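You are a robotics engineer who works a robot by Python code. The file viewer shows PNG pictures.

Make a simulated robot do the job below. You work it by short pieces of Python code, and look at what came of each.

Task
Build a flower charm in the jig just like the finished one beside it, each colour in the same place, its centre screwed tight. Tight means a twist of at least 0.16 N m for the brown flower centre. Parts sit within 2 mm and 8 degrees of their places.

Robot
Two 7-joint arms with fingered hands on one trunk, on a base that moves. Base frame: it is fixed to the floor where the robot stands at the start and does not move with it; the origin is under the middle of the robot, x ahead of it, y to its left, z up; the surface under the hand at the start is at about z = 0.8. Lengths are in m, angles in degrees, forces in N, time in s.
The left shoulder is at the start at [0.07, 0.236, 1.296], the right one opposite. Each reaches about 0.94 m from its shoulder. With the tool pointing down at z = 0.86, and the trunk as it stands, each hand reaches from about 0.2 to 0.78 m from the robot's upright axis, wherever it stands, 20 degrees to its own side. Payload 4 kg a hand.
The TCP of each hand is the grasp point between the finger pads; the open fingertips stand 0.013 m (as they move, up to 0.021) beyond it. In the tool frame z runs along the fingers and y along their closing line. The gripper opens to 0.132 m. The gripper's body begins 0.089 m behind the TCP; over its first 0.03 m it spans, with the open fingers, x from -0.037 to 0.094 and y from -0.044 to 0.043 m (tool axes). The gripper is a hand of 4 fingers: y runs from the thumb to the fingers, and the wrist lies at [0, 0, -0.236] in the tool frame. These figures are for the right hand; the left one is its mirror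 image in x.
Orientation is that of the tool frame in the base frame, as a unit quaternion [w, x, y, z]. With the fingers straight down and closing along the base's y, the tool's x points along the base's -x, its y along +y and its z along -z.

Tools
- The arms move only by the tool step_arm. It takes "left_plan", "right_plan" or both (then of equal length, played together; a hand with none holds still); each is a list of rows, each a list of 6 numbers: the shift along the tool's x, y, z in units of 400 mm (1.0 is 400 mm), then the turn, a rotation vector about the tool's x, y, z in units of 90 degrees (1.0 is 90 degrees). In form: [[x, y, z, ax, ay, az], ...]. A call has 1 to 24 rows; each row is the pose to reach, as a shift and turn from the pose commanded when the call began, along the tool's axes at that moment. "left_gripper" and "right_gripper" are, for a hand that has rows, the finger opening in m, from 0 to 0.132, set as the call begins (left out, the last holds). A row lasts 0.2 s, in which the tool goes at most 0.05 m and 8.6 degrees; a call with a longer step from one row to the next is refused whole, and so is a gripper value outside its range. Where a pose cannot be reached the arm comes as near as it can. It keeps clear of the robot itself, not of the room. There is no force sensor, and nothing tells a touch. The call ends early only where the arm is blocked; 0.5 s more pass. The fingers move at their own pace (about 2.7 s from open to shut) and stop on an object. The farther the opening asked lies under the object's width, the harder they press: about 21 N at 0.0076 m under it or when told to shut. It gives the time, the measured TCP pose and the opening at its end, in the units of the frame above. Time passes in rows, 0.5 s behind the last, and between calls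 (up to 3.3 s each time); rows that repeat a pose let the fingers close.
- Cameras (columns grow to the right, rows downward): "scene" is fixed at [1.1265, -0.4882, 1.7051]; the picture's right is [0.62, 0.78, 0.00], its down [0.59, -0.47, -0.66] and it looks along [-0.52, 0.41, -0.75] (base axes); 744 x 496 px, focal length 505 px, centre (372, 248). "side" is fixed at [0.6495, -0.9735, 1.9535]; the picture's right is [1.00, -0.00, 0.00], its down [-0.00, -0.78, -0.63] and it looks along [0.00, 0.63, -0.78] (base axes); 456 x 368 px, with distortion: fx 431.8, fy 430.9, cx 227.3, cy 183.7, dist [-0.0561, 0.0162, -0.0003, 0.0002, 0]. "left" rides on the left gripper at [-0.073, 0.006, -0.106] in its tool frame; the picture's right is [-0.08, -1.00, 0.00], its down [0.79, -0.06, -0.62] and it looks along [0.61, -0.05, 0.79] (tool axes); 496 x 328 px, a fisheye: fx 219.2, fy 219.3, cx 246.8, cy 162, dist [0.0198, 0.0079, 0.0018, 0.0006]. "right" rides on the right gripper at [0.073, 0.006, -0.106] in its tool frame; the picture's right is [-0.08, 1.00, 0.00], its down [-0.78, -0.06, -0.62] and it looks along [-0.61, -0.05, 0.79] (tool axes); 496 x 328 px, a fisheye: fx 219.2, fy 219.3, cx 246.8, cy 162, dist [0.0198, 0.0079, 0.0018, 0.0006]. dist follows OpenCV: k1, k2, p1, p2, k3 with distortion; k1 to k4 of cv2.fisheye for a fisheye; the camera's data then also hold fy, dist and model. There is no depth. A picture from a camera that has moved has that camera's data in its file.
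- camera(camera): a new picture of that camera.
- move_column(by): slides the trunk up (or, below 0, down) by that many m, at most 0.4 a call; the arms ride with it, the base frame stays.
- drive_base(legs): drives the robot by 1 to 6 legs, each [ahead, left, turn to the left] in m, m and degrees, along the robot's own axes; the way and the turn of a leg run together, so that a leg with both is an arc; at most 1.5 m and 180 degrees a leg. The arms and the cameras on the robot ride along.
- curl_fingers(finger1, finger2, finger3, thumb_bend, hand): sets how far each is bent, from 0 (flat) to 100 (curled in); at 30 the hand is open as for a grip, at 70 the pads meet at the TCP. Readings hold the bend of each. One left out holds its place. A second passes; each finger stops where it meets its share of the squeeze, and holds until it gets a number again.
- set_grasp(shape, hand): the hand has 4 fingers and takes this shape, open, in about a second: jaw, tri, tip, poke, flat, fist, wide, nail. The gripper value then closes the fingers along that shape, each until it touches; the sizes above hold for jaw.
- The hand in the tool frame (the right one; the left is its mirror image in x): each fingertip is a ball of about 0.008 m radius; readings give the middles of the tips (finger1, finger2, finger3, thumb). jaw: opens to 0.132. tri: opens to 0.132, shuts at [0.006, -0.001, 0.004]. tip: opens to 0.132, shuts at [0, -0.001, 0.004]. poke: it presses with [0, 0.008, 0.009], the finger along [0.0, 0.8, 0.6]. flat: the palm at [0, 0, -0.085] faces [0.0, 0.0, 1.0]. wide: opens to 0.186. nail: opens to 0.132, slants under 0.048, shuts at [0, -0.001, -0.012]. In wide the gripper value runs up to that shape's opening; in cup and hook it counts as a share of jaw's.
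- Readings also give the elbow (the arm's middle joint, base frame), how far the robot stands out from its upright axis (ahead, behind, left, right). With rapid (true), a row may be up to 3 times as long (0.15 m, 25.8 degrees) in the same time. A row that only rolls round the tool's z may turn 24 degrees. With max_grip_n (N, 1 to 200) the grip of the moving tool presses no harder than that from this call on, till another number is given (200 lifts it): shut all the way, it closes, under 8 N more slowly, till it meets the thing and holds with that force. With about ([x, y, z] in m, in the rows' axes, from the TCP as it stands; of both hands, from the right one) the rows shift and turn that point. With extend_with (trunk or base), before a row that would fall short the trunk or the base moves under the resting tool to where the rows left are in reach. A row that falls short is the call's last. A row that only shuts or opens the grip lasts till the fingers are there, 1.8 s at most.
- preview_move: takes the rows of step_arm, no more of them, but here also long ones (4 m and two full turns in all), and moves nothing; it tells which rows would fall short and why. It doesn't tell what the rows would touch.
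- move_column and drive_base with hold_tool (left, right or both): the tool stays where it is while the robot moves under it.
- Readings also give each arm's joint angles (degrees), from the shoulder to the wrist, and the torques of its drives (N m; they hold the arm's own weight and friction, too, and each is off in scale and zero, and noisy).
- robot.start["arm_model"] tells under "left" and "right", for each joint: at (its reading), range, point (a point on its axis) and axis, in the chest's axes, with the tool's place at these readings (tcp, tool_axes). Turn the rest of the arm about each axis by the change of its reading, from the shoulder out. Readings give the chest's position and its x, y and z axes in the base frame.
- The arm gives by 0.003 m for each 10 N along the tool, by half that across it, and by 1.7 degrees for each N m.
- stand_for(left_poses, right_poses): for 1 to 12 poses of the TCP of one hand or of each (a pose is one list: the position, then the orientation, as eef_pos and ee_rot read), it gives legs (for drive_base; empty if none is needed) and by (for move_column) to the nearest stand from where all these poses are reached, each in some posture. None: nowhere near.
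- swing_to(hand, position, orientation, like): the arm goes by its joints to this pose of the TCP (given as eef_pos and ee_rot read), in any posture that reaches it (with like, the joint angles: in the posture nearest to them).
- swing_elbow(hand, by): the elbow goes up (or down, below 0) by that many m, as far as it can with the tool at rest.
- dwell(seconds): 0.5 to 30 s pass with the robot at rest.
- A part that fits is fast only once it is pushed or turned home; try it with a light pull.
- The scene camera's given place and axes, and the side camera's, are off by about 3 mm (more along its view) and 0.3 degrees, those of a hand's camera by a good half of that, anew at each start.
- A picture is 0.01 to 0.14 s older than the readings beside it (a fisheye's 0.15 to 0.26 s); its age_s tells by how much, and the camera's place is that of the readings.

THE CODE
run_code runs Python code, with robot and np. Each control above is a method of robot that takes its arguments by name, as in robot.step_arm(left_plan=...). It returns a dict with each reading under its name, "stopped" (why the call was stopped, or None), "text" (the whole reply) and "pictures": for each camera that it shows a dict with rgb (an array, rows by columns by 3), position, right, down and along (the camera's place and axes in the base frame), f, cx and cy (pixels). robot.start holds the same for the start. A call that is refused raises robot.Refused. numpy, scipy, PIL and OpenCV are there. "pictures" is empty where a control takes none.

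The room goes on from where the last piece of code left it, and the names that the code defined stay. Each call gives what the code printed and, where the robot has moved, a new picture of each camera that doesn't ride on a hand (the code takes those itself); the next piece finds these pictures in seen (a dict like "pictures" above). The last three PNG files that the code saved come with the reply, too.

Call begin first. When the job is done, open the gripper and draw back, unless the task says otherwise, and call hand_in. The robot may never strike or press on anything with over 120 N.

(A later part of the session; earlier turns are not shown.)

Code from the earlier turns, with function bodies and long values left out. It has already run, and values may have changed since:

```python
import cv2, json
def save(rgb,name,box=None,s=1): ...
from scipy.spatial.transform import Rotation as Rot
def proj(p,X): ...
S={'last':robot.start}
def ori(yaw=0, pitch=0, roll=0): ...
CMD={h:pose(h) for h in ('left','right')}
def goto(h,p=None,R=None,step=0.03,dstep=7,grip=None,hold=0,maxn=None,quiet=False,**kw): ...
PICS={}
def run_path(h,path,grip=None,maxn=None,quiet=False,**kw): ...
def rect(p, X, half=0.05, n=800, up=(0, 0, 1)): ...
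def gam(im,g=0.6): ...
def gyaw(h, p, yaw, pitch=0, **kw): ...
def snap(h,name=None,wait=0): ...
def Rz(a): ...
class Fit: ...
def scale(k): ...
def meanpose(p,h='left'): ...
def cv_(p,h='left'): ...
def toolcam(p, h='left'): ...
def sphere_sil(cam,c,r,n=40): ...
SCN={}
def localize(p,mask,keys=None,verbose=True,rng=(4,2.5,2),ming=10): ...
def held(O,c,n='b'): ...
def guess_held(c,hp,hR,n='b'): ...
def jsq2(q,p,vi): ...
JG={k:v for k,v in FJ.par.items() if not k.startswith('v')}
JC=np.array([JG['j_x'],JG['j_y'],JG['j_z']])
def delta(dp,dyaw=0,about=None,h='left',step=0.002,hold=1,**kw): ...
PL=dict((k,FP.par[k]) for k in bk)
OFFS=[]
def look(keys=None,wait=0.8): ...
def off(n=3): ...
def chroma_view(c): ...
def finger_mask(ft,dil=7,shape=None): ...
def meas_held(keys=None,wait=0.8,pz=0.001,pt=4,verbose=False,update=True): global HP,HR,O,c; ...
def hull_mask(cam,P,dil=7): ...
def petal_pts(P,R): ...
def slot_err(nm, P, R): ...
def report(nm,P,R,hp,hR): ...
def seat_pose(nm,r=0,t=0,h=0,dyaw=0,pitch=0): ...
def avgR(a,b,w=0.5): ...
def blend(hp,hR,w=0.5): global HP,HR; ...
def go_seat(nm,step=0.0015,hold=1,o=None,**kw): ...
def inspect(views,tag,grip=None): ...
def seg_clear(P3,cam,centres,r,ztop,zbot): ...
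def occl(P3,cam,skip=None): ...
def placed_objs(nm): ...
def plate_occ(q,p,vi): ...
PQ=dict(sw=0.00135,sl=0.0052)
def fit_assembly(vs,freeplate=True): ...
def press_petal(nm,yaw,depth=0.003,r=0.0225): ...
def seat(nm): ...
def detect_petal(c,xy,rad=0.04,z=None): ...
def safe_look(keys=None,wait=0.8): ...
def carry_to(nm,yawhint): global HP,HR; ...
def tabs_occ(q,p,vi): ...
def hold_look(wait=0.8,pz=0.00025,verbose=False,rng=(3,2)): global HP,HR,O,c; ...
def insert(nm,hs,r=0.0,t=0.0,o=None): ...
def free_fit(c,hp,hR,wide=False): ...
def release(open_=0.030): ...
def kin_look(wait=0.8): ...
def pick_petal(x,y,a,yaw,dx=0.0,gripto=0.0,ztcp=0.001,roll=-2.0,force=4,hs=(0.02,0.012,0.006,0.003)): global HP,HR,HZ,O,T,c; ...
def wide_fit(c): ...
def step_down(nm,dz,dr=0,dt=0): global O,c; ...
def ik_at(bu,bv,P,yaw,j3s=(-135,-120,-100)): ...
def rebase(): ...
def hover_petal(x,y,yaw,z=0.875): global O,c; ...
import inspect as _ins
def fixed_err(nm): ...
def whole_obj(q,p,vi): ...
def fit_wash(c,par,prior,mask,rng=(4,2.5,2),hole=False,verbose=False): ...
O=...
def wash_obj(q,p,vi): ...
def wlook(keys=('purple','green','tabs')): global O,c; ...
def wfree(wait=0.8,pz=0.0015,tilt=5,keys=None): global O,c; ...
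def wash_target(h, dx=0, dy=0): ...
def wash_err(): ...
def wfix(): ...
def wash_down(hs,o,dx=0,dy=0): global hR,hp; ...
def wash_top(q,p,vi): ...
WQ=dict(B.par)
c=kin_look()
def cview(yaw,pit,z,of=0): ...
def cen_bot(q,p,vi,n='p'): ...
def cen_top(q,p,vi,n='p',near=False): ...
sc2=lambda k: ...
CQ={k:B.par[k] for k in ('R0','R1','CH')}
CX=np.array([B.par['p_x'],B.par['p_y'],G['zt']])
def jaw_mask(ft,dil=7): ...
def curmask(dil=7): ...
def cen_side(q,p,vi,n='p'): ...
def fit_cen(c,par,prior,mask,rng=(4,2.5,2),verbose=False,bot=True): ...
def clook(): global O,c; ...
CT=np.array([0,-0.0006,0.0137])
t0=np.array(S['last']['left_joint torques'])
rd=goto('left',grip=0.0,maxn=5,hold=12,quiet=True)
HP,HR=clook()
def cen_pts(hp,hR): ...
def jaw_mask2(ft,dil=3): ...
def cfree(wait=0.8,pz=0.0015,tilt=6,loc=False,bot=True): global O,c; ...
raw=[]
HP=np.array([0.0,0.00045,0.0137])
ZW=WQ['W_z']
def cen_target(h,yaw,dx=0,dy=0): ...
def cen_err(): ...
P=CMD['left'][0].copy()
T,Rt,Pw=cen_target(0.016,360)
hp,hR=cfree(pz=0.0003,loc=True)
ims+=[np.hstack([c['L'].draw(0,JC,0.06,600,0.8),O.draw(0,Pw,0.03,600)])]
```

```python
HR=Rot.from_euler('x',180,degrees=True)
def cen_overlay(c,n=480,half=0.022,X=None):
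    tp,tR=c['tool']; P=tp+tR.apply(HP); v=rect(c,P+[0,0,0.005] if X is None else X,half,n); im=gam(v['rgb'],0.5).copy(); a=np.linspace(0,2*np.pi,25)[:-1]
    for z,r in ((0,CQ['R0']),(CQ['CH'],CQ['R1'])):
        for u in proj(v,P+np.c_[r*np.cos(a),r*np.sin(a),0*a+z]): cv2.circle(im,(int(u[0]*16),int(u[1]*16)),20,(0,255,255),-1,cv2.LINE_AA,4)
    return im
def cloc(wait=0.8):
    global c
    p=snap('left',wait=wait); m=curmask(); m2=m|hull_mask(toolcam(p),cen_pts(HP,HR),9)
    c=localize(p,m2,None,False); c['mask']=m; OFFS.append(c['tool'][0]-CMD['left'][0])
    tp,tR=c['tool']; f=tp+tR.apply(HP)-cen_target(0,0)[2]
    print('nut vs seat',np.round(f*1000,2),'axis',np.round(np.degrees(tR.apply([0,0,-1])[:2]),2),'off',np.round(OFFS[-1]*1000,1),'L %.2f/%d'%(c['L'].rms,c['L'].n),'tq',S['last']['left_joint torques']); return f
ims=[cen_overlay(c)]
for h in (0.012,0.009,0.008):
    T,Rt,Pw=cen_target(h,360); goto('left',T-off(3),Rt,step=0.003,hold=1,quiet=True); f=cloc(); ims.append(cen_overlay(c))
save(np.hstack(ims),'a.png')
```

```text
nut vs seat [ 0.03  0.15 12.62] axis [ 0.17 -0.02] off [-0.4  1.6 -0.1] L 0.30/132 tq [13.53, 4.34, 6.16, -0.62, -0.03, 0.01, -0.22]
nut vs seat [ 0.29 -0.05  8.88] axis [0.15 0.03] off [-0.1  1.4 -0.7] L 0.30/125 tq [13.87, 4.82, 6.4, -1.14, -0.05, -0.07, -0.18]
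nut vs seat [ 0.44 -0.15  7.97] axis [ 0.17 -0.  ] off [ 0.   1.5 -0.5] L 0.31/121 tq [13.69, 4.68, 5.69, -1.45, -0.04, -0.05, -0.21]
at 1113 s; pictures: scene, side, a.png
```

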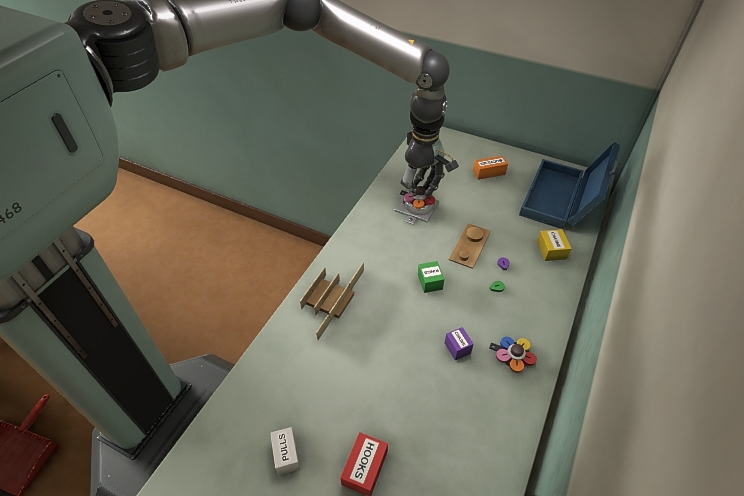

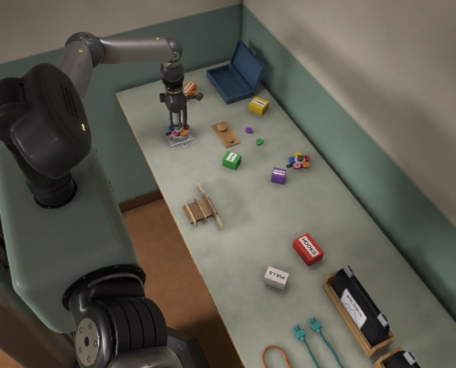

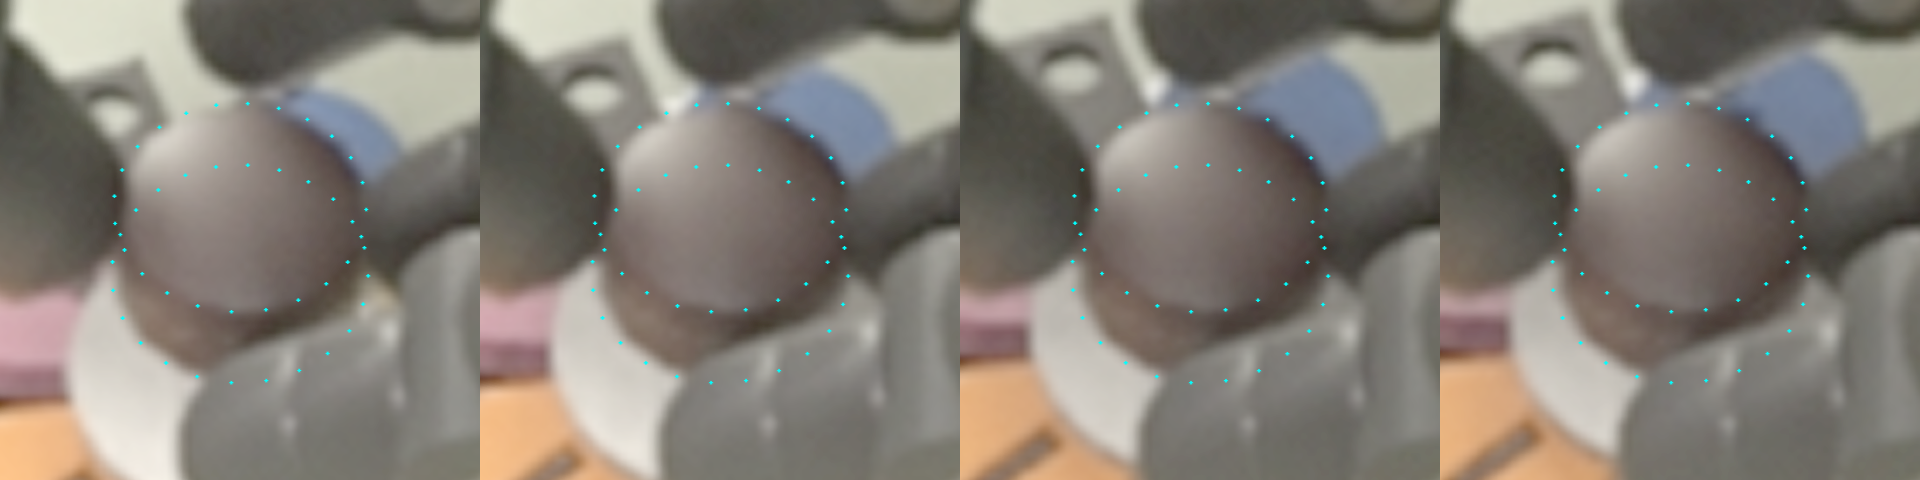

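```python
HP=np.array([0.0,0.00055,0.0137]); o=off(3); print(o); ims=[]
for h in (0.007,0.006,0.005,0.004,0.003,0.002,0.001):
    T,Rt,Pw=cen_target(h,360); goto('left',T-o,Rt,step=0.001,hold=1,quiet=True); print('h',h*1000,end=' '); f=cloc(); ims.append(cen_overlay(c,400))
    if f[2]-h>0.001: print('contact'); break
ims+=[ims[0]*0]*(8-len(ims))
save(np.vstack([np.hstack(ims[:4]),np.hstack(ims[4:8])]),'a.png'); print(S['last']['left_fingertips'])
```

```text
[-0.0002  0.0015 -0.0004]
h 7.0 nut vs seat [-0.75 -0.23  7.08] axis [ 0.17 -0.03] off [-0.9  1.2 -0.4] L 0.30/126 tq [13.63, 4.81, 6.38, -0.96, -0.09, 0.01, -0.13]
h 6.0 nut vs seat [0.47 0.06 5.93] axis [0.21 0.06] off [ 0.3  1.6 -0.5] L 0.49/117 tq [14.03, 4.47, 6.59, -0.77, -0.04, -0.07, -0.21]
h 5.0 nut vs seat [0.85 0.05 4.48] axis [0.18 0.05] off [ 0.7  1.5 -1. ] L 0.41/106 tq [13.7, 4.78, 6.12, -0.85, -0.05, 0.02, -0.16]
h 4.0 nut vs seat [ 0.79 -0.06  3.88] axis [ 0.18 -0.  ] off [ 0.6  1.4 -0.6] L 0.44/107 tq [13.05, 4.48, 5.87, -0.68, -0.01, 0.07, -0.16]
h 3.0 nut vs seat [ 0.92 -0.24  3.79] axis [ 0.24 -0.04] off [0.8 1.2 0.3] L 0.41/108 tq [12.87, 3.99, 5.64, -0.48, -0.05, 0.15, -0.12]
h 2.0 nut vs seat [ 0.99 -0.26  3.2 ] axis [ 0.19 -0.05] off [0.9 1.2 0.8] L 0.45/107 tq [12.68, 4.13, 5.53, -0.93, 0.02, 0.19, -0.16]
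contact
[[-0.0227, 0.0034, 0.004], [0.0006, 0.0186, 0.0056], [0.0228, 0.0, 0.0037], [-0.0003, -0.0191, 0.0025]]
at 1121 s; pictures: scene, side, a.png
```

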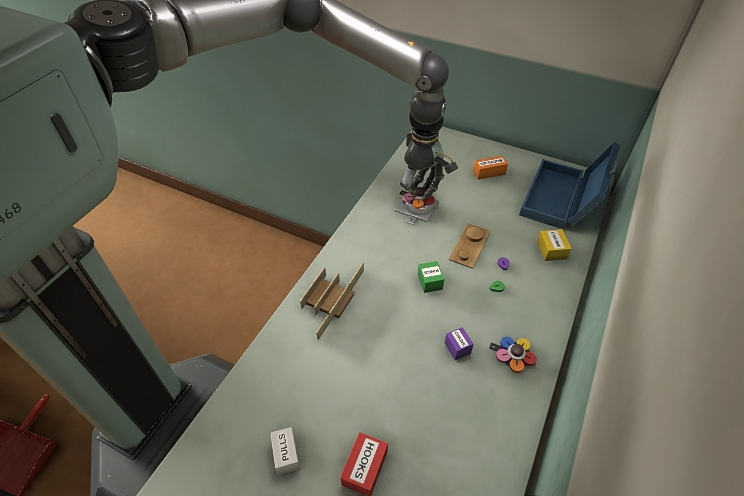

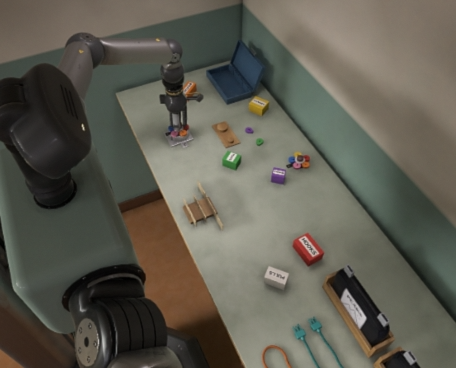

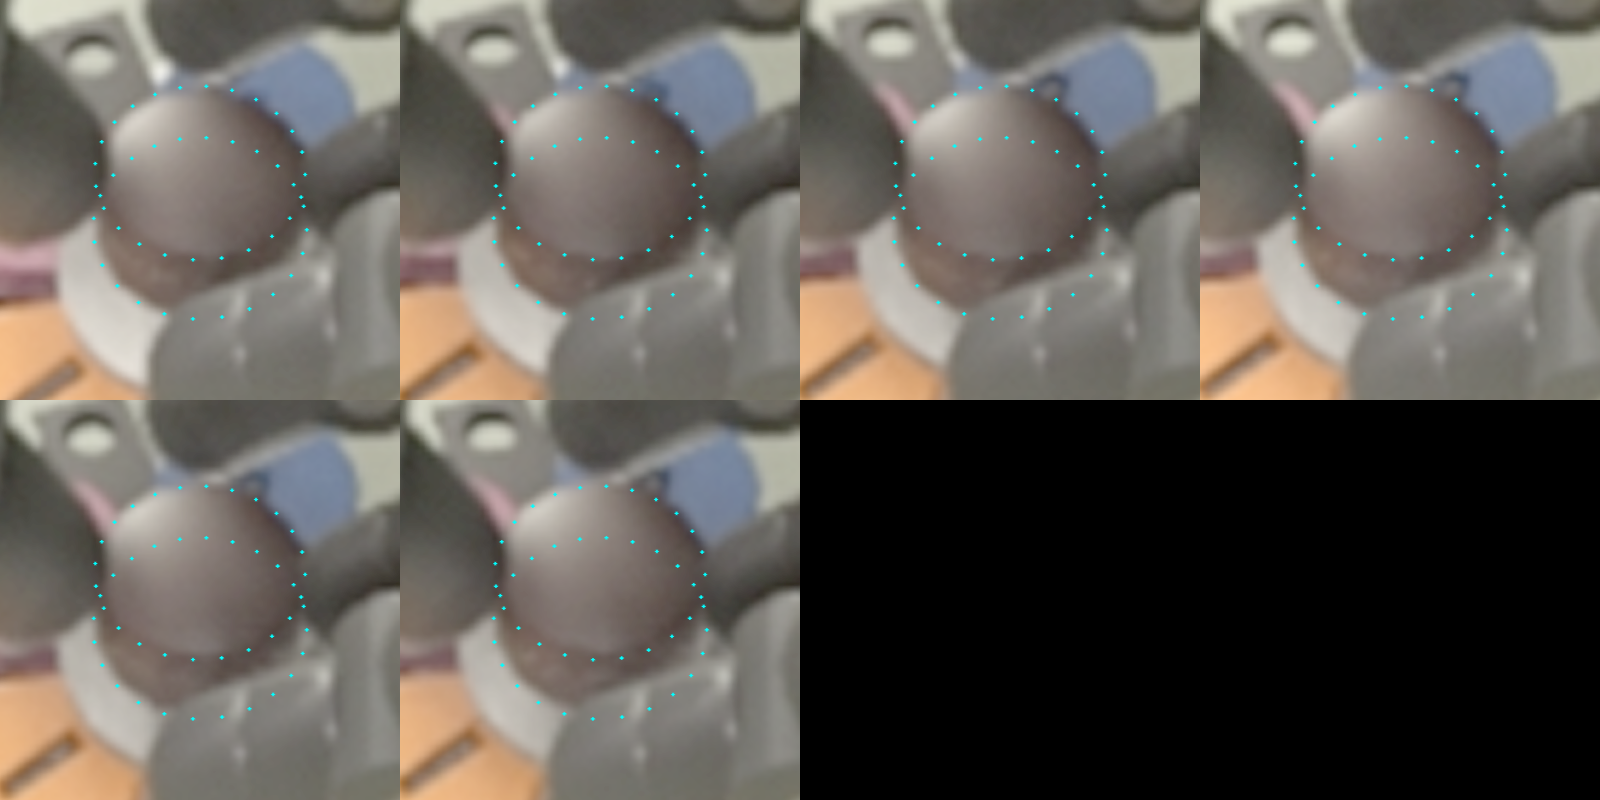

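```python
def turn(y1,h0,h1,o,dstep=10,hold=1,**kw):
    y0=S['yaw_left']; n=int(np.ceil(abs(y1-y0)/dstep)); path=[]
    for i in range(1,n+1):
        T,Rt,Pw=cen_target(h0+(h1-h0)*i/n,y0+(y1-y0)*i/n); path.append((T-o,Rt))
    path+=[path[-1]]*hold; S['yaw_left']=y1
    return run_path('left',path,quiet=True,**kw)
o=np.array([0.0002,0.0014,-0.0004]); ims=[]; h=0.002
for y in (330,270,210):
    h1=h-0.001*(S['yaw_left']-y)/360; rd=turn(y,h,h1,o,dstep=8); h=h1; print('yaw',y,'J7',rd['left_joint angles'][6],rd['left_joint torques'][6],end=' | '); f=cloc(); ims.append(cen_overlay(c,600,0.04))
save(np.hstack(ims),'a.png'); print(S['last']['left_fingertips']); save(c['L'].draw(0,JC,0.06,800,0.8),'b.png')
```

```text
yaw 330 J7 122.1 -0.23 | nut vs seat [ 0.91 -0.1   3.73] axis [0.11 0.07] off [1.1 1.3 1.4] L 0.60/112 tq [11.85, 3.89, 5.18, -0.93, -0.1, 0.02, -0.15]
yaw 270 J7 64.4 -0.24 | nut vs seat [ 0.52 -0.85  3.18] axis [-0.05 -0.3 ] off [0.7 0.5 1. ] L 0.56/133 tq [12.57, 1.19, 5.56, -0.85, 0.18, 0.18, -0.15]
yaw 210 J7 5.7 -0.21 | nut vs seat [-0.27 -0.    1.57] axis [-0.08 -0.26] off [-0.1  1.3 -0.4] L 0.46/140 tq [13.99, 0.92, 5.04, -1.5, -0.06, 0.0, -0.19]
[[-0.0227, 0.0034, 0.004], [-0.0004, 0.0194, 0.0052], [0.0228, 0.0, 0.0037], [-0.0003, -0.0191, 0.0025]]
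at 1130 s; pictures: scene, side, a.png, b.png
```

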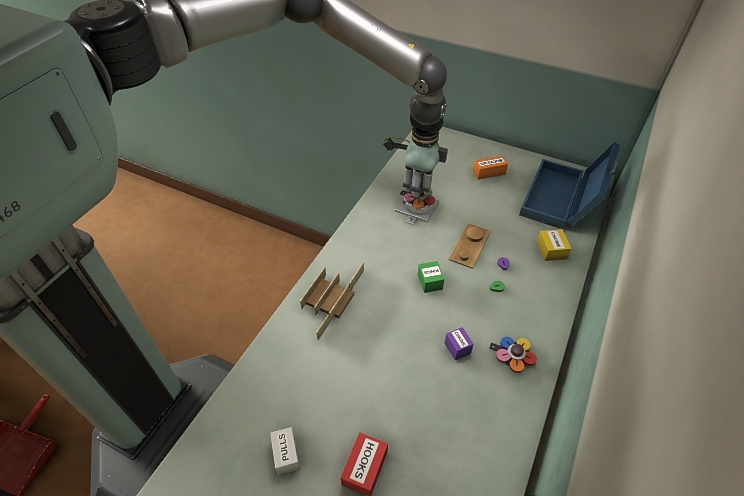

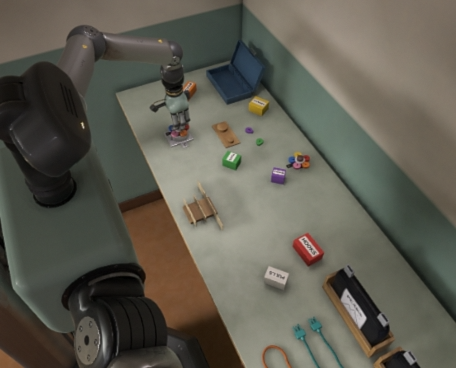

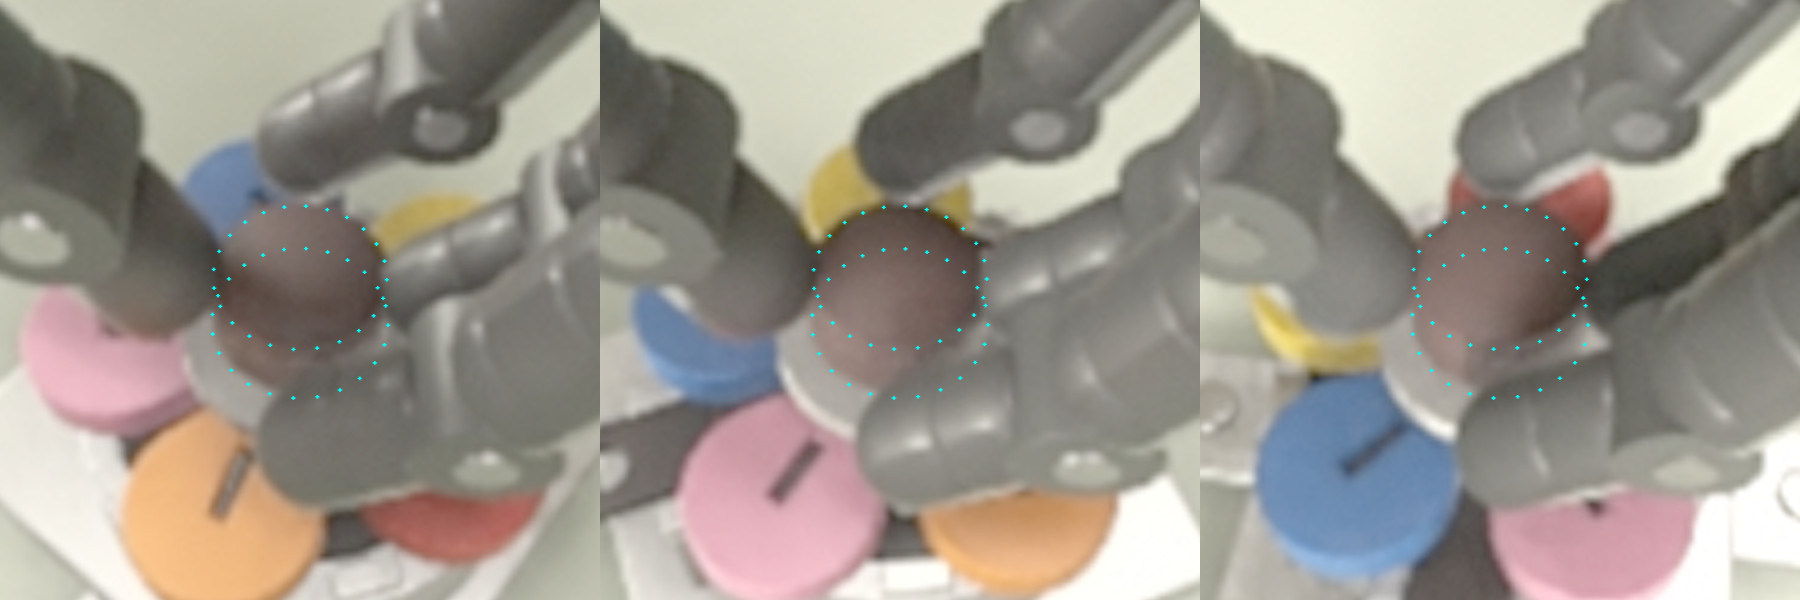

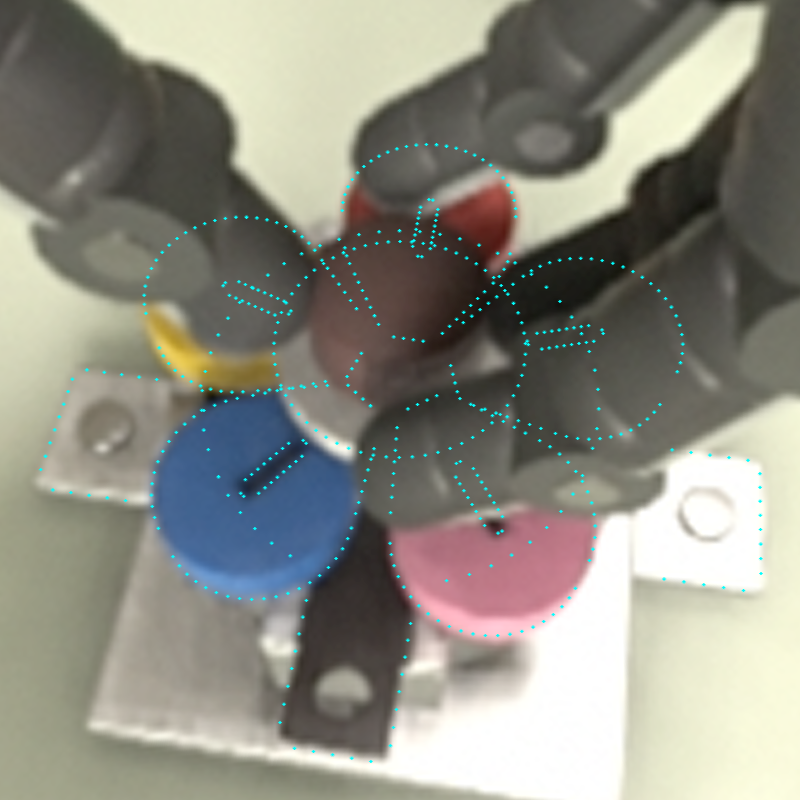

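```python
ims=[]
for y,h1 in ((170,0.0005),(130,0.0002),(90,0.0),(52,-0.0002)):
    rd=turn(y,h,h1,o,dstep=8); h=h1; print('yaw',y,'J7',rd['left_joint angles'][6],rd['left_joint torques'][6],end=' | '); f=cloc(); ims.append(cen_overlay(c,480,0.04))
save(np.hstack(ims),'a.png'); print(S['last']['left_fingertips']); save(c['L'].draw(0,JC,0.06,800,0.8),'b.png')
```

```text
yaw 170 J7 -33.6 -0.16 | nut vs seat [-0.77  0.23  0.42] axis [ 0.05 -0.12] off [-0.6  1.6 -0.5] L 0.35/129 tq [13.03, 0.93, 4.42, -2.29, -0.32, -0.33, -0.23]
yaw 130 J7 -73.1 -0.21 | nut vs seat [-0.17 -0.01 -0.15] axis [0.02 0.08] off [ 0.   1.4 -0.7] L 0.41/123 tq [12.75, -0.7, 4.75, -1.82, -0.25, 0.14, -0.16]
yaw 90 J7 -113.7 -0.22 | nut vs seat [-0.97  2.75  0.79] axis [ 0.01 -0.02] off [-0.8  4.1  0.4] L 0.55/95 tq [13.21, 0.32, 4.69, -1.98, -0.3, -0.33, -0.21]
yaw 52 J7 -151.1 -0.26 | nut vs seat [-0.54  0.29  0.58] axis [ 0.21 -0.06] off [-0.3  1.7  0.4] L 0.70/90 tq [12.74, -1.24, 4.98, -1.83, 0.12, -0.05, -0.2]
[[-0.0227, 0.0034, 0.004], [0.0007, 0.0175, 0.0057], [0.0228, 0.0, 0.0037], [0.0006, -0.0208, 0.0021]]
at 1139 s; pictures: scene, side, a.png, b.png
```

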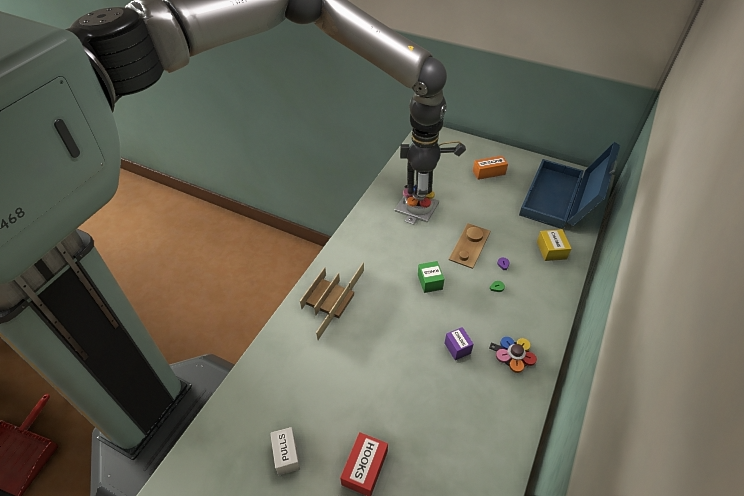

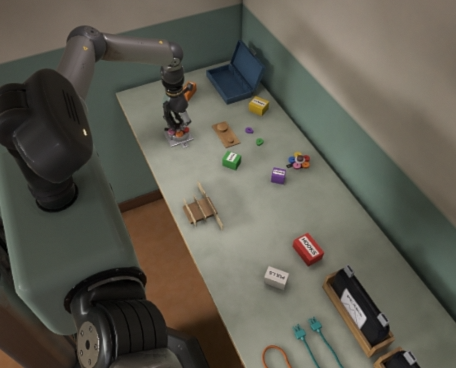

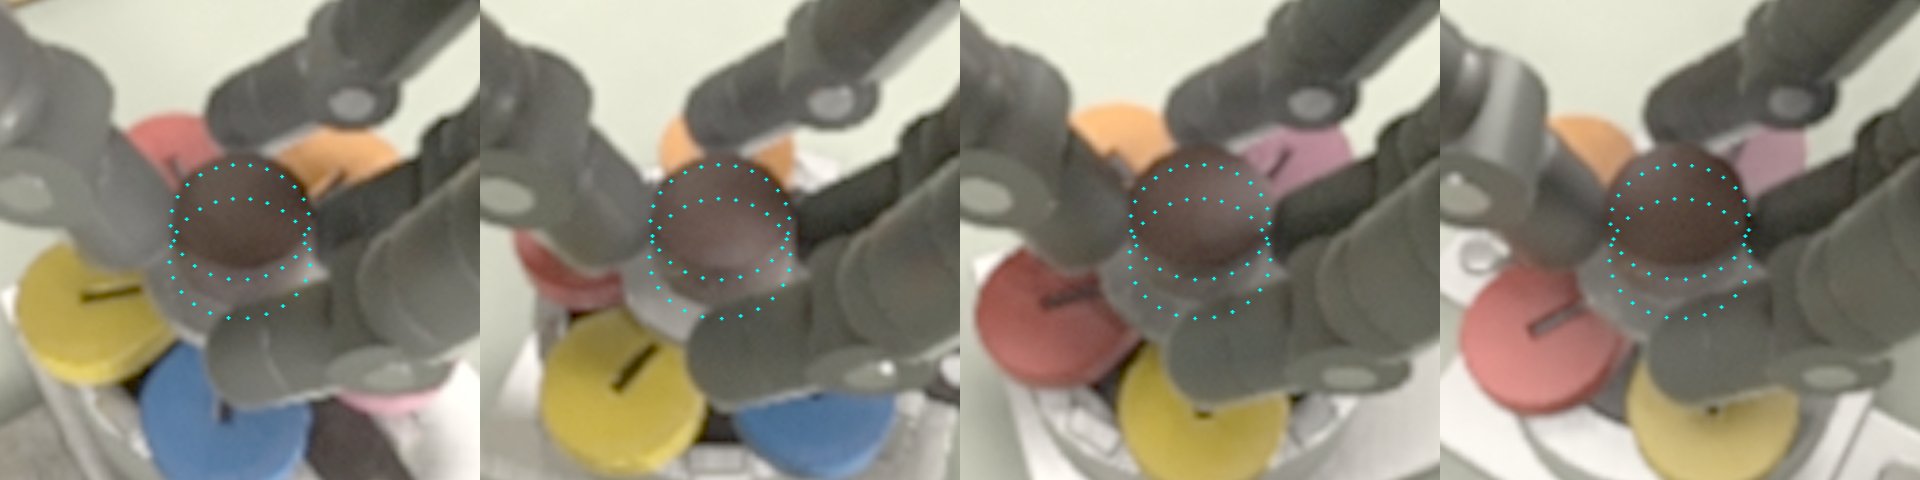

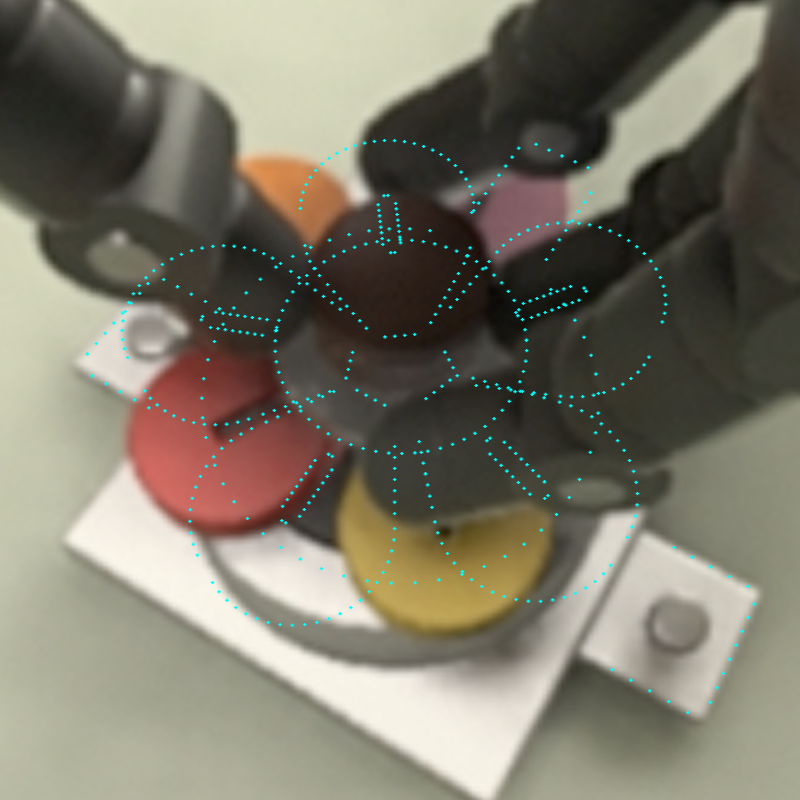

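```python
p=snap('left','turned',wait=0.8); save(gam(p['rgb']),'b.png',None,2.5)
ims=[]
for k in ('scene','side'):
    q=robot.camera(camera=k)['pictures'][k]; ims.append(gam(rect(q,np.array([JC[0],JC[1],0.84]),0.08,700)['rgb'],0.7))
save(np.hstack(ims),'a.png')
print(S['last']['left_joint torques'],S['last']['left_fingertips'],JC)
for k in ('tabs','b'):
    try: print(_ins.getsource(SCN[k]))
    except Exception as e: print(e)
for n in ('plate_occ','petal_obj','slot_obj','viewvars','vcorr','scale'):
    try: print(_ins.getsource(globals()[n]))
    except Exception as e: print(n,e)
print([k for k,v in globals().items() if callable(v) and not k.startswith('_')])
```

```text
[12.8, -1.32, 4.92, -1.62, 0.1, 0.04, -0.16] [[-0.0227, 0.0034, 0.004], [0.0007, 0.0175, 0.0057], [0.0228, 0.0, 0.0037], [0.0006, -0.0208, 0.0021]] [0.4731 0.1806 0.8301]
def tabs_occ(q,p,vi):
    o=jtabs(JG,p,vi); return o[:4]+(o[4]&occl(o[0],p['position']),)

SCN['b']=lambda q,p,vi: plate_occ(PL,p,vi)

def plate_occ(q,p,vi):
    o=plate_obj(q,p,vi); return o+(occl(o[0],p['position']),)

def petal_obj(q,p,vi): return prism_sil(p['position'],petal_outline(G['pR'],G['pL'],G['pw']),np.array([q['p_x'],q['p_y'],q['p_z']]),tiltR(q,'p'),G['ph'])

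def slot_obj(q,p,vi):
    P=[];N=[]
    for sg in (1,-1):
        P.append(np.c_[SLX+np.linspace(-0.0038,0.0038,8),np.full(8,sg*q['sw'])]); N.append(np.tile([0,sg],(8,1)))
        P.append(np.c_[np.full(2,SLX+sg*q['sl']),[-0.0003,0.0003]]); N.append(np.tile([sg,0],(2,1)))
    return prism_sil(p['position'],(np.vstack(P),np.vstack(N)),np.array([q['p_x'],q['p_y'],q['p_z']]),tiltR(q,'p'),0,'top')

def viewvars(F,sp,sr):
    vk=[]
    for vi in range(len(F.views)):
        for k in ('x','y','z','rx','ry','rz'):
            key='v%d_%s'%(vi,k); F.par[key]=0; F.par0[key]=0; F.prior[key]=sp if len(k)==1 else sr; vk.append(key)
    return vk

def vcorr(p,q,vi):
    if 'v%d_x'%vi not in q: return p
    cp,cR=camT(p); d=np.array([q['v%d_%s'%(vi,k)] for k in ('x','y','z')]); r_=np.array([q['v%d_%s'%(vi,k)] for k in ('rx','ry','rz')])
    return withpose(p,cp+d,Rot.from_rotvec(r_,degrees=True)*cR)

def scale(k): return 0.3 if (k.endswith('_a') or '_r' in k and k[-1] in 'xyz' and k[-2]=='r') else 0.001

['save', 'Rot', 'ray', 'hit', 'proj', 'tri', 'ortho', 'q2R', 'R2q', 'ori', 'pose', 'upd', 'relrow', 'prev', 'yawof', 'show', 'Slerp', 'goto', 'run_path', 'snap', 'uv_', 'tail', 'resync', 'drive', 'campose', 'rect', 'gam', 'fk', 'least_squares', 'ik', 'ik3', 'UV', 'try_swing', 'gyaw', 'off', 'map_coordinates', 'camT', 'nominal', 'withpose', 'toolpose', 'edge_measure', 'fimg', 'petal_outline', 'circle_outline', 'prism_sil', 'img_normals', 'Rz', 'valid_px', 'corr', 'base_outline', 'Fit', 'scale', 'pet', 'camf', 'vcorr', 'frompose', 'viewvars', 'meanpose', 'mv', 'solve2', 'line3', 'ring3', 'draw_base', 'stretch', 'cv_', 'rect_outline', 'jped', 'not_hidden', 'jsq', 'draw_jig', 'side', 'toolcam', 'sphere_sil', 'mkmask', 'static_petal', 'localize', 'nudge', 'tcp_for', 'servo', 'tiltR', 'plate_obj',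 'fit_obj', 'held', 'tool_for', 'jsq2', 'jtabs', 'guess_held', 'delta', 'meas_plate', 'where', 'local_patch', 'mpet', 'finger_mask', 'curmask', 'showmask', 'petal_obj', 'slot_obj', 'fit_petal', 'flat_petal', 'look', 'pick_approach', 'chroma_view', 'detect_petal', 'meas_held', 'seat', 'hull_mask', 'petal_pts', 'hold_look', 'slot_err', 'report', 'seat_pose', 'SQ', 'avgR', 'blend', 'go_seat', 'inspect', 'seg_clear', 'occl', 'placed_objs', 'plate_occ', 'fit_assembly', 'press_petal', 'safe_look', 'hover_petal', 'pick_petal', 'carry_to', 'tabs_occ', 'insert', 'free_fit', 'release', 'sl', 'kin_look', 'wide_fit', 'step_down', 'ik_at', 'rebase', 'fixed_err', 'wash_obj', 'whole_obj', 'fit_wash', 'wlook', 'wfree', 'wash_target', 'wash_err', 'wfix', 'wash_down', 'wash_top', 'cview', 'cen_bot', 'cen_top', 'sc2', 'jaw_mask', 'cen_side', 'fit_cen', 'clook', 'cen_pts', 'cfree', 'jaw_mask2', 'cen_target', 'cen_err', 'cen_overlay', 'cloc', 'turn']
at 1140 s; pictures: scene, side, b.png, a.png
```

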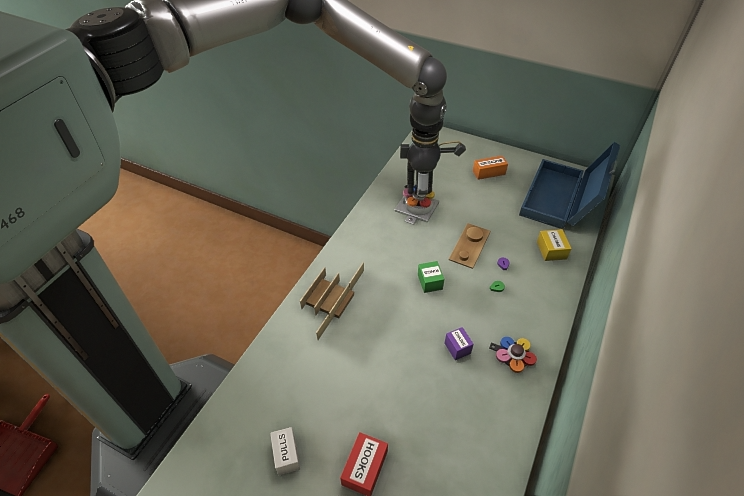

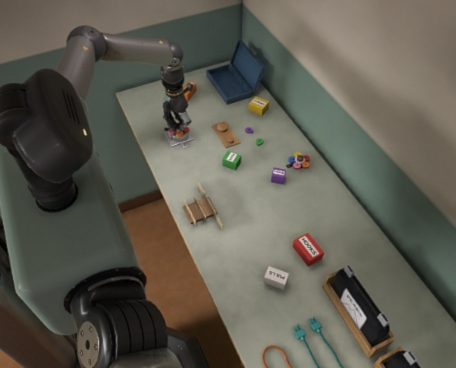

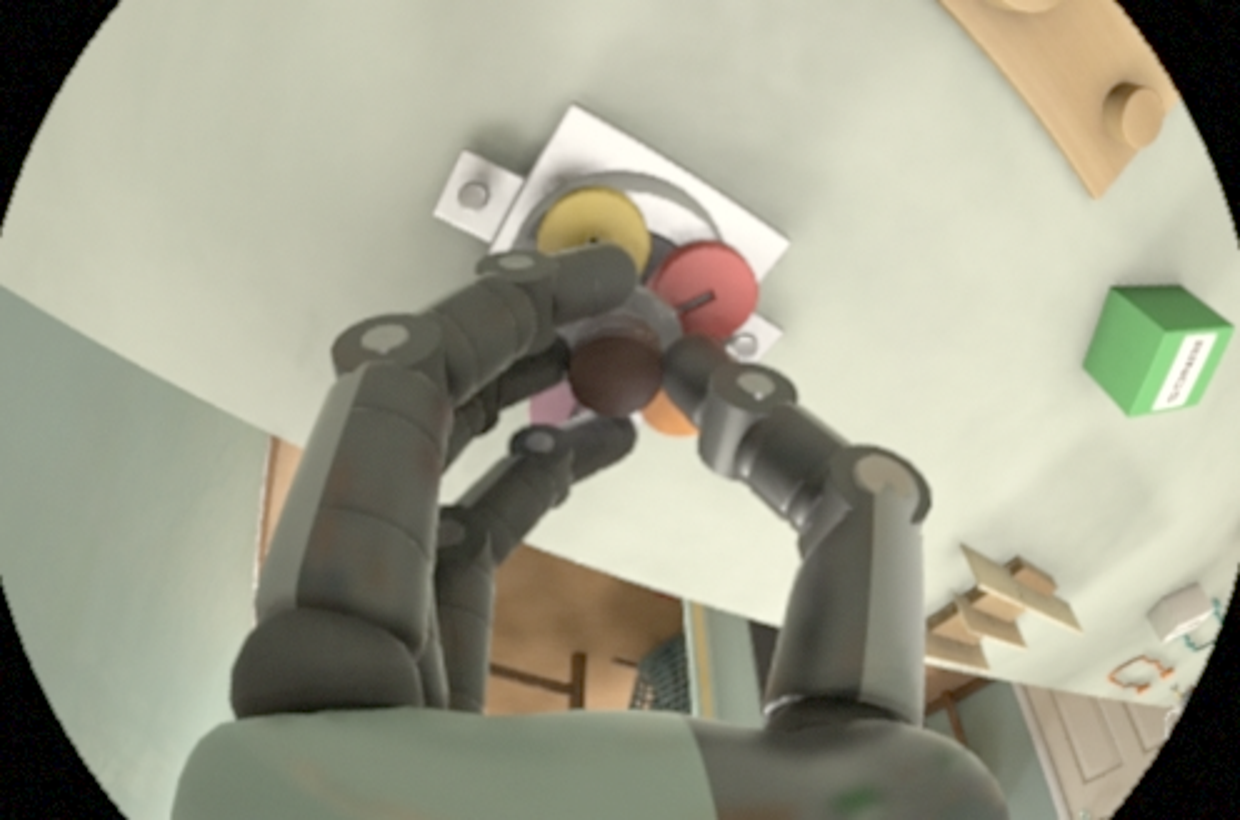

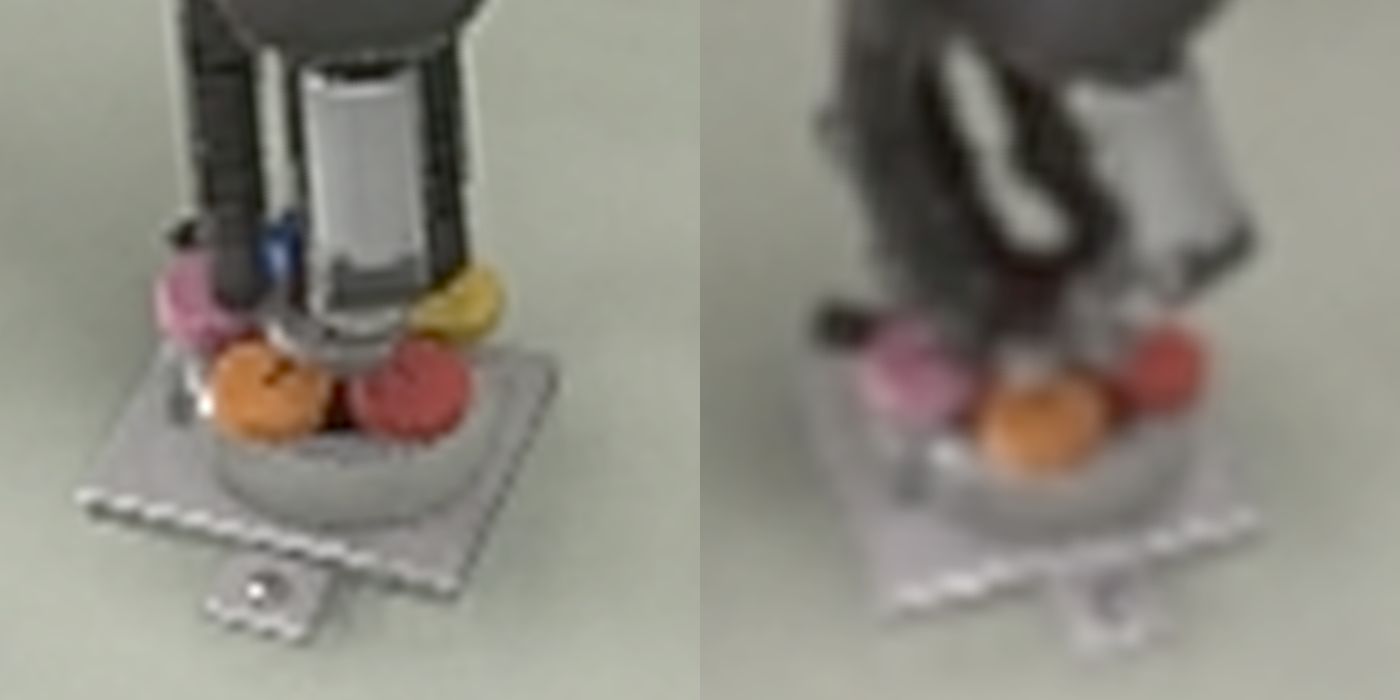

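```python
A0=np.array([PL['b_x'],PL['b_y'],PL['b_z']]); A0a=PL['b_a']; PQ0=dict(PQ); WQ0=dict(WQ); PL0=dict(PL)
def asm_T(q): 
    R=Rot.from_rotvec([q['A_rx'],q['A_ry'],0],degrees=True)*Rz(q['A_a']); return A0+np.array([q['A_x'],q['A_y'],q['A_z']]),R
def rigid(of):
    def f(q,p,vi):
        P,R=asm_T(q); pp=dict(p); pp['position']=A0+R.inv().apply(p['position']-P)
        o=of(q,pp,vi); return (P+R.apply(o[0]-A0),R.apply(o[1]),R.apply(o[2]))+tuple(o[3:])
    return f
ASM={k:rigid(SCN[k]) for k in SCN if k.startswith('on_') or k in('wash','b')}
print(JG)
def jbase(q,p,vi): return jsq2(JG,p,vi)
p=PICS['turned']; m=curmask(); m2=m|hull_mask(toolcam(p),cen_pts(HP+[0.003,0,-0.002],HR),9)
tc=cv_(p); 
for n_ in ('purple','green'): print(n_,proj(tc,SCN[n_]({},tc,0)[0]).mean(0))
c=localize(p,m2,['tabs','purple','green'],True); print((c['tool'][0]-CMD['left'][0])*1000,(meanpose(p)[0]-CMD['left'][0])*1000)
res=[]
for a0 in (-45,-35,-25):
  for dx,dy in ((0,0),(-0.002,-0.002)):
    F=Fit(dict(A_x=dx,A_y=dy,A_z=0.002,A_a=a0,A_rx=0,A_ry=0),scale,{k:v for k,v in ASM.items() if k!='b'},[c],lambda q,vi,p:p,dict(A_z=0.004,A_rx=8,A_ry=8))
    for r_,fs in ((7,3),(6,2),(4,1),(3,0.5),(2,0.3)): F.measure(r_,m2,10); F.solve(list(F.par),fs,6)
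    F.report(); res.append(F)
F=min(res,key=lambda F:F.rms/F.n); save(np.hstack([F.draw(0,JC,0.06,900,0.7),c['L'].draw(0,JC,0.07,900,0.7)]),'a.png')
```

```text
{'j_x': np.float64(0.4730908183541559), 'j_y': np.float64(0.18061243008255962), 'j_z': np.float64(0.8300774682733151), 'j_a': np.float64(205.10255780151883), 'jR': np.float64(0.03438800890497277), 'sq': np.float64(0.03786399203711278), 'sq_z': np.float64(0.809804121319697), 'sqh': 0.006, 'ko': 0.04, 'kw': 0.0125, 'pink_x': np.float64(0.3420866567811148), 'pink_y': np.float64(0.2948011232517167), 'pink_a': np.float64(71.49356547737887), 'tw': np.float64(0.011302750798870559), 'tl': np.float64(0.06098209142170389), 't_z': np.float64(0.8044461949041402), 'sx0': np.float64(0.03755135925938393), 'sx1': np.float64(0.0494371620827056), 'sy': np.float64(0.03881534709024103)}
purple [481.5866 -40.9498]
green [510.4588  12.449 ]
rms 0.109 n 23 | v0_x=0.09(0.26) v0_y=1.10(0.23) v0_z=-0.21(0.33) v0_rx=0.03(0.07) v0_ry=-0.00(0.07) v0_rz=0.01(0.07)
[-0.6362  1.6974 -0.1278] [-0.742   0.5511  0.1199]
rms 0.912 n 73 | A_x=0.62(0.11) A_y=9.87(0.36) A_z=15.90(0.95) A_a=-47.91(0.32) A_rx=18.60(0.64) A_ry=9.16(0.49)
rms 0.560 n 67 | A_x=0.52(0.10) A_y=9.64(0.35) A_z=15.08(0.92) A_a=-48.59(0.31) A_rx=18.18(0.62) A_ry=9.04(0.51)
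rms 0.300 n 81 | A_x=-1.82(0.08) A_y=-1.01(0.23) A_z=4.70(0.48) A_a=-29.65(0.25) A_rx=1.80(0.70) A_ry=8.06(0.62)
rms 0.310 n 82 | A_x=-1.82(0.08) A_y=-1.00(0.21) A_z=4.75(0.45) A_a=-29.62(0.24) A_rx=1.79(0.64) A_ry=8.05(0.61)
rms 0.638 n 72 | A_x=-1.22(0.08) A_y=5.66(0.36) A_z=10.46(0.77) A_a=-34.79(0.31) A_rx=7.15(0.91) A_ry=3.27(0.69)
rms 0.307 n 82 | A_x=-1.81(0.08) A_y=-0.96(0.21) A_z=4.86(0.45) A_a=-29.61(0.24) A_rx=1.91(0.63) A_ry=8.14(0.61)
at 1140 s; pictures: a.png
```

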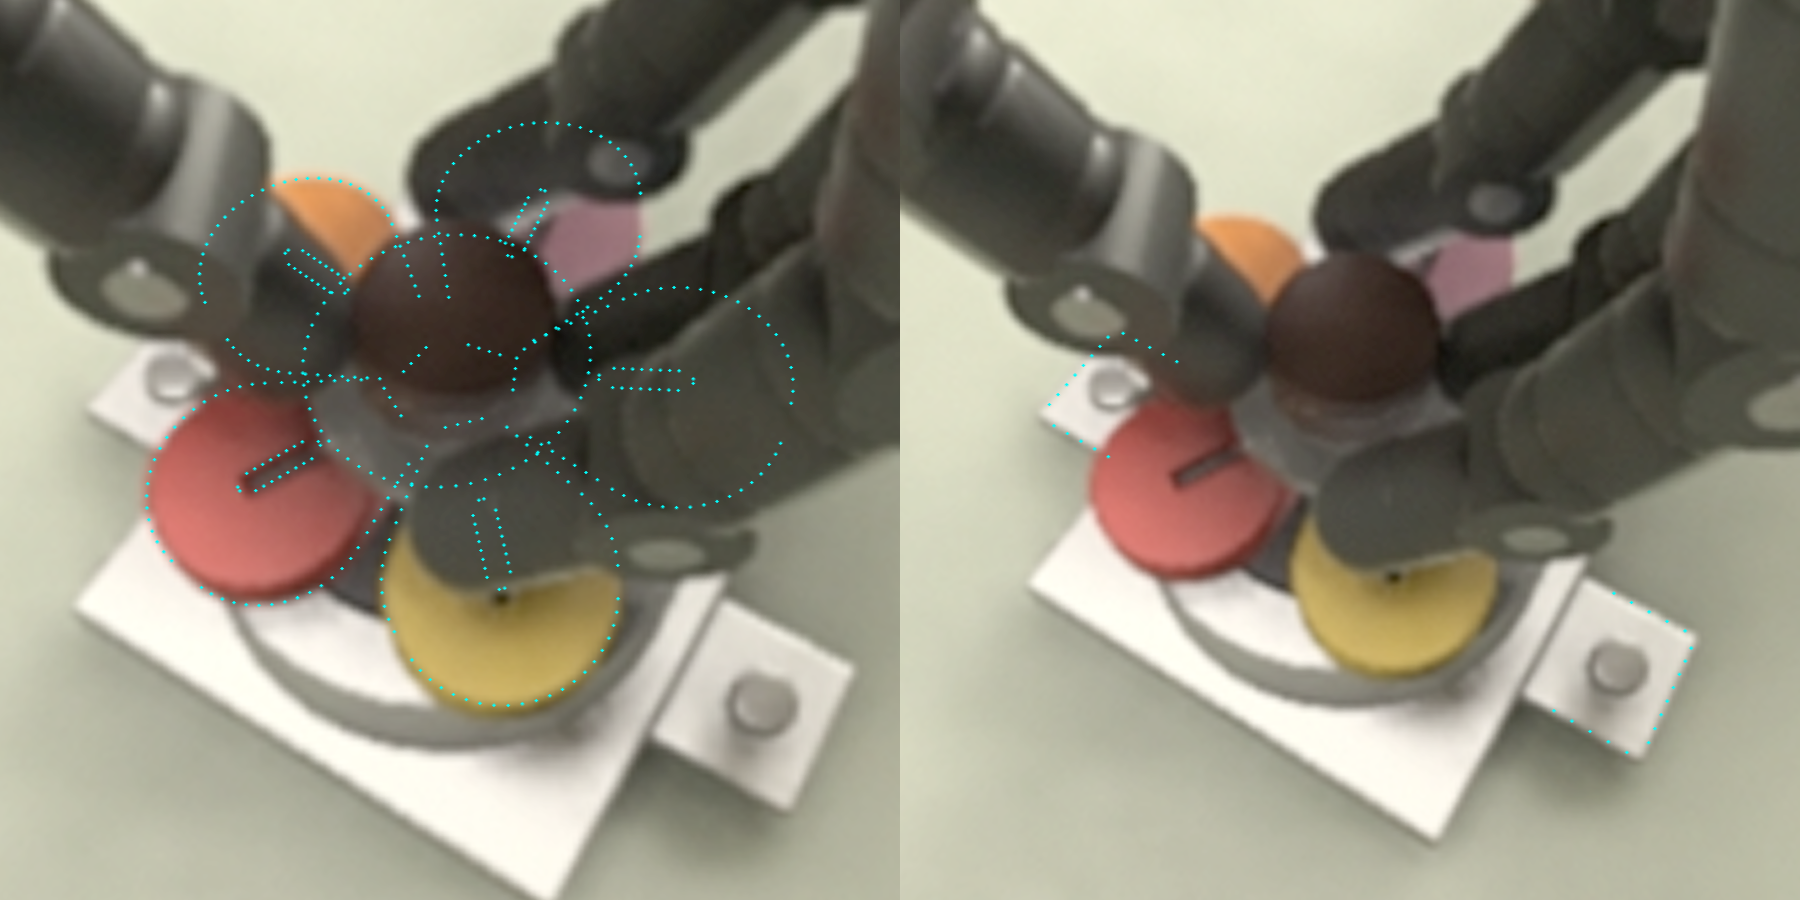

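```python
print(list(PICS.keys()))
delta([0,0,0.001],step=0.001)
rd=goto('left',grip=0.036,hold=10,quiet=True); print(rd['left_finger_gap'],rd['left_fingertips'])
p=snap('left',wait=0.5); im0=gam(rect(cv_(p),JC,0.06,600)['rgb'])
delta([0,0,0.012],step=0.003); delta([0,0,0.02],step=0.008)
vs=inspect([(60,0,0.895,0.0),(150,0,0.895,0.0),(240,0,0.895,0.0),(330,0,0.895,0.0),(205,30,0.895,0.02),(115,30,0.895,0.02)],'pop',grip=0.07)
save(np.vstack([np.hstack([gam(rect(cv_(p),JC+[0,0,0.008],0.06,600)['rgb']) for p in r]) for r in (vs[:3],vs[3:])]),'a.png'); save(im0,'b.png')
```

```text
['jig1', 'floor', 'model1', 'model2', 'vm2', 'model3', 'vm3', 'cen1', 'red1', 'base1', 'base2', 'base3', 'base4', 'base5', 'base6', 'base7', 'base8', 'base9', 'base10', 'bb0', 'bb1', 'bb2', 'bb3', 'bb4', 'bb5', 'bb6', 'bb7', 'bb8', 'bb9', 'bb10', 'jj0', 'jj1', 'jj2', 'jj3', 'jj4', 'jj5', 'jj6', 'jj7', 'jj8', 'nail36', 'side_tip26', 'tip26', 'side_tip6', 'tip6', 'tri22', 'tip14', 'h1', 'hov1', 'jp0', 'jp1', 'jp2', 'jp3', 'jp4', 'jp5', 'over1', 'over2', 'tip36', 'o_0', 'o_1', 'o_2', 'o2_0', 'o2_1', 'o2_2', 'p_0', 'p_1', 'p_2', 'y_0', 'y_1', 'y_2', 'rack1', 'red0', 'red2', 'blue0', 'blue1', 'blue2', 'blue3', 'gap19', 'gap27', 'gap34', 'gap42', 'wash0', 'wash1', 'wash2', 'wash3', 'tri24b', 'tri34b', 'tip24b', 'tip34b', 'jaw24b', 'jaw34b', 'turned']
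0.0352 [[-0.0231, 0.0261, 0.0052], [-0.0007, 0.0256, 0.0048], [0.0237, 0.0252, 0.0048], [-0.0004, -0.0281, 0.0045]]
at 1172 s; pictures: scene, side, a.png, b.png
```

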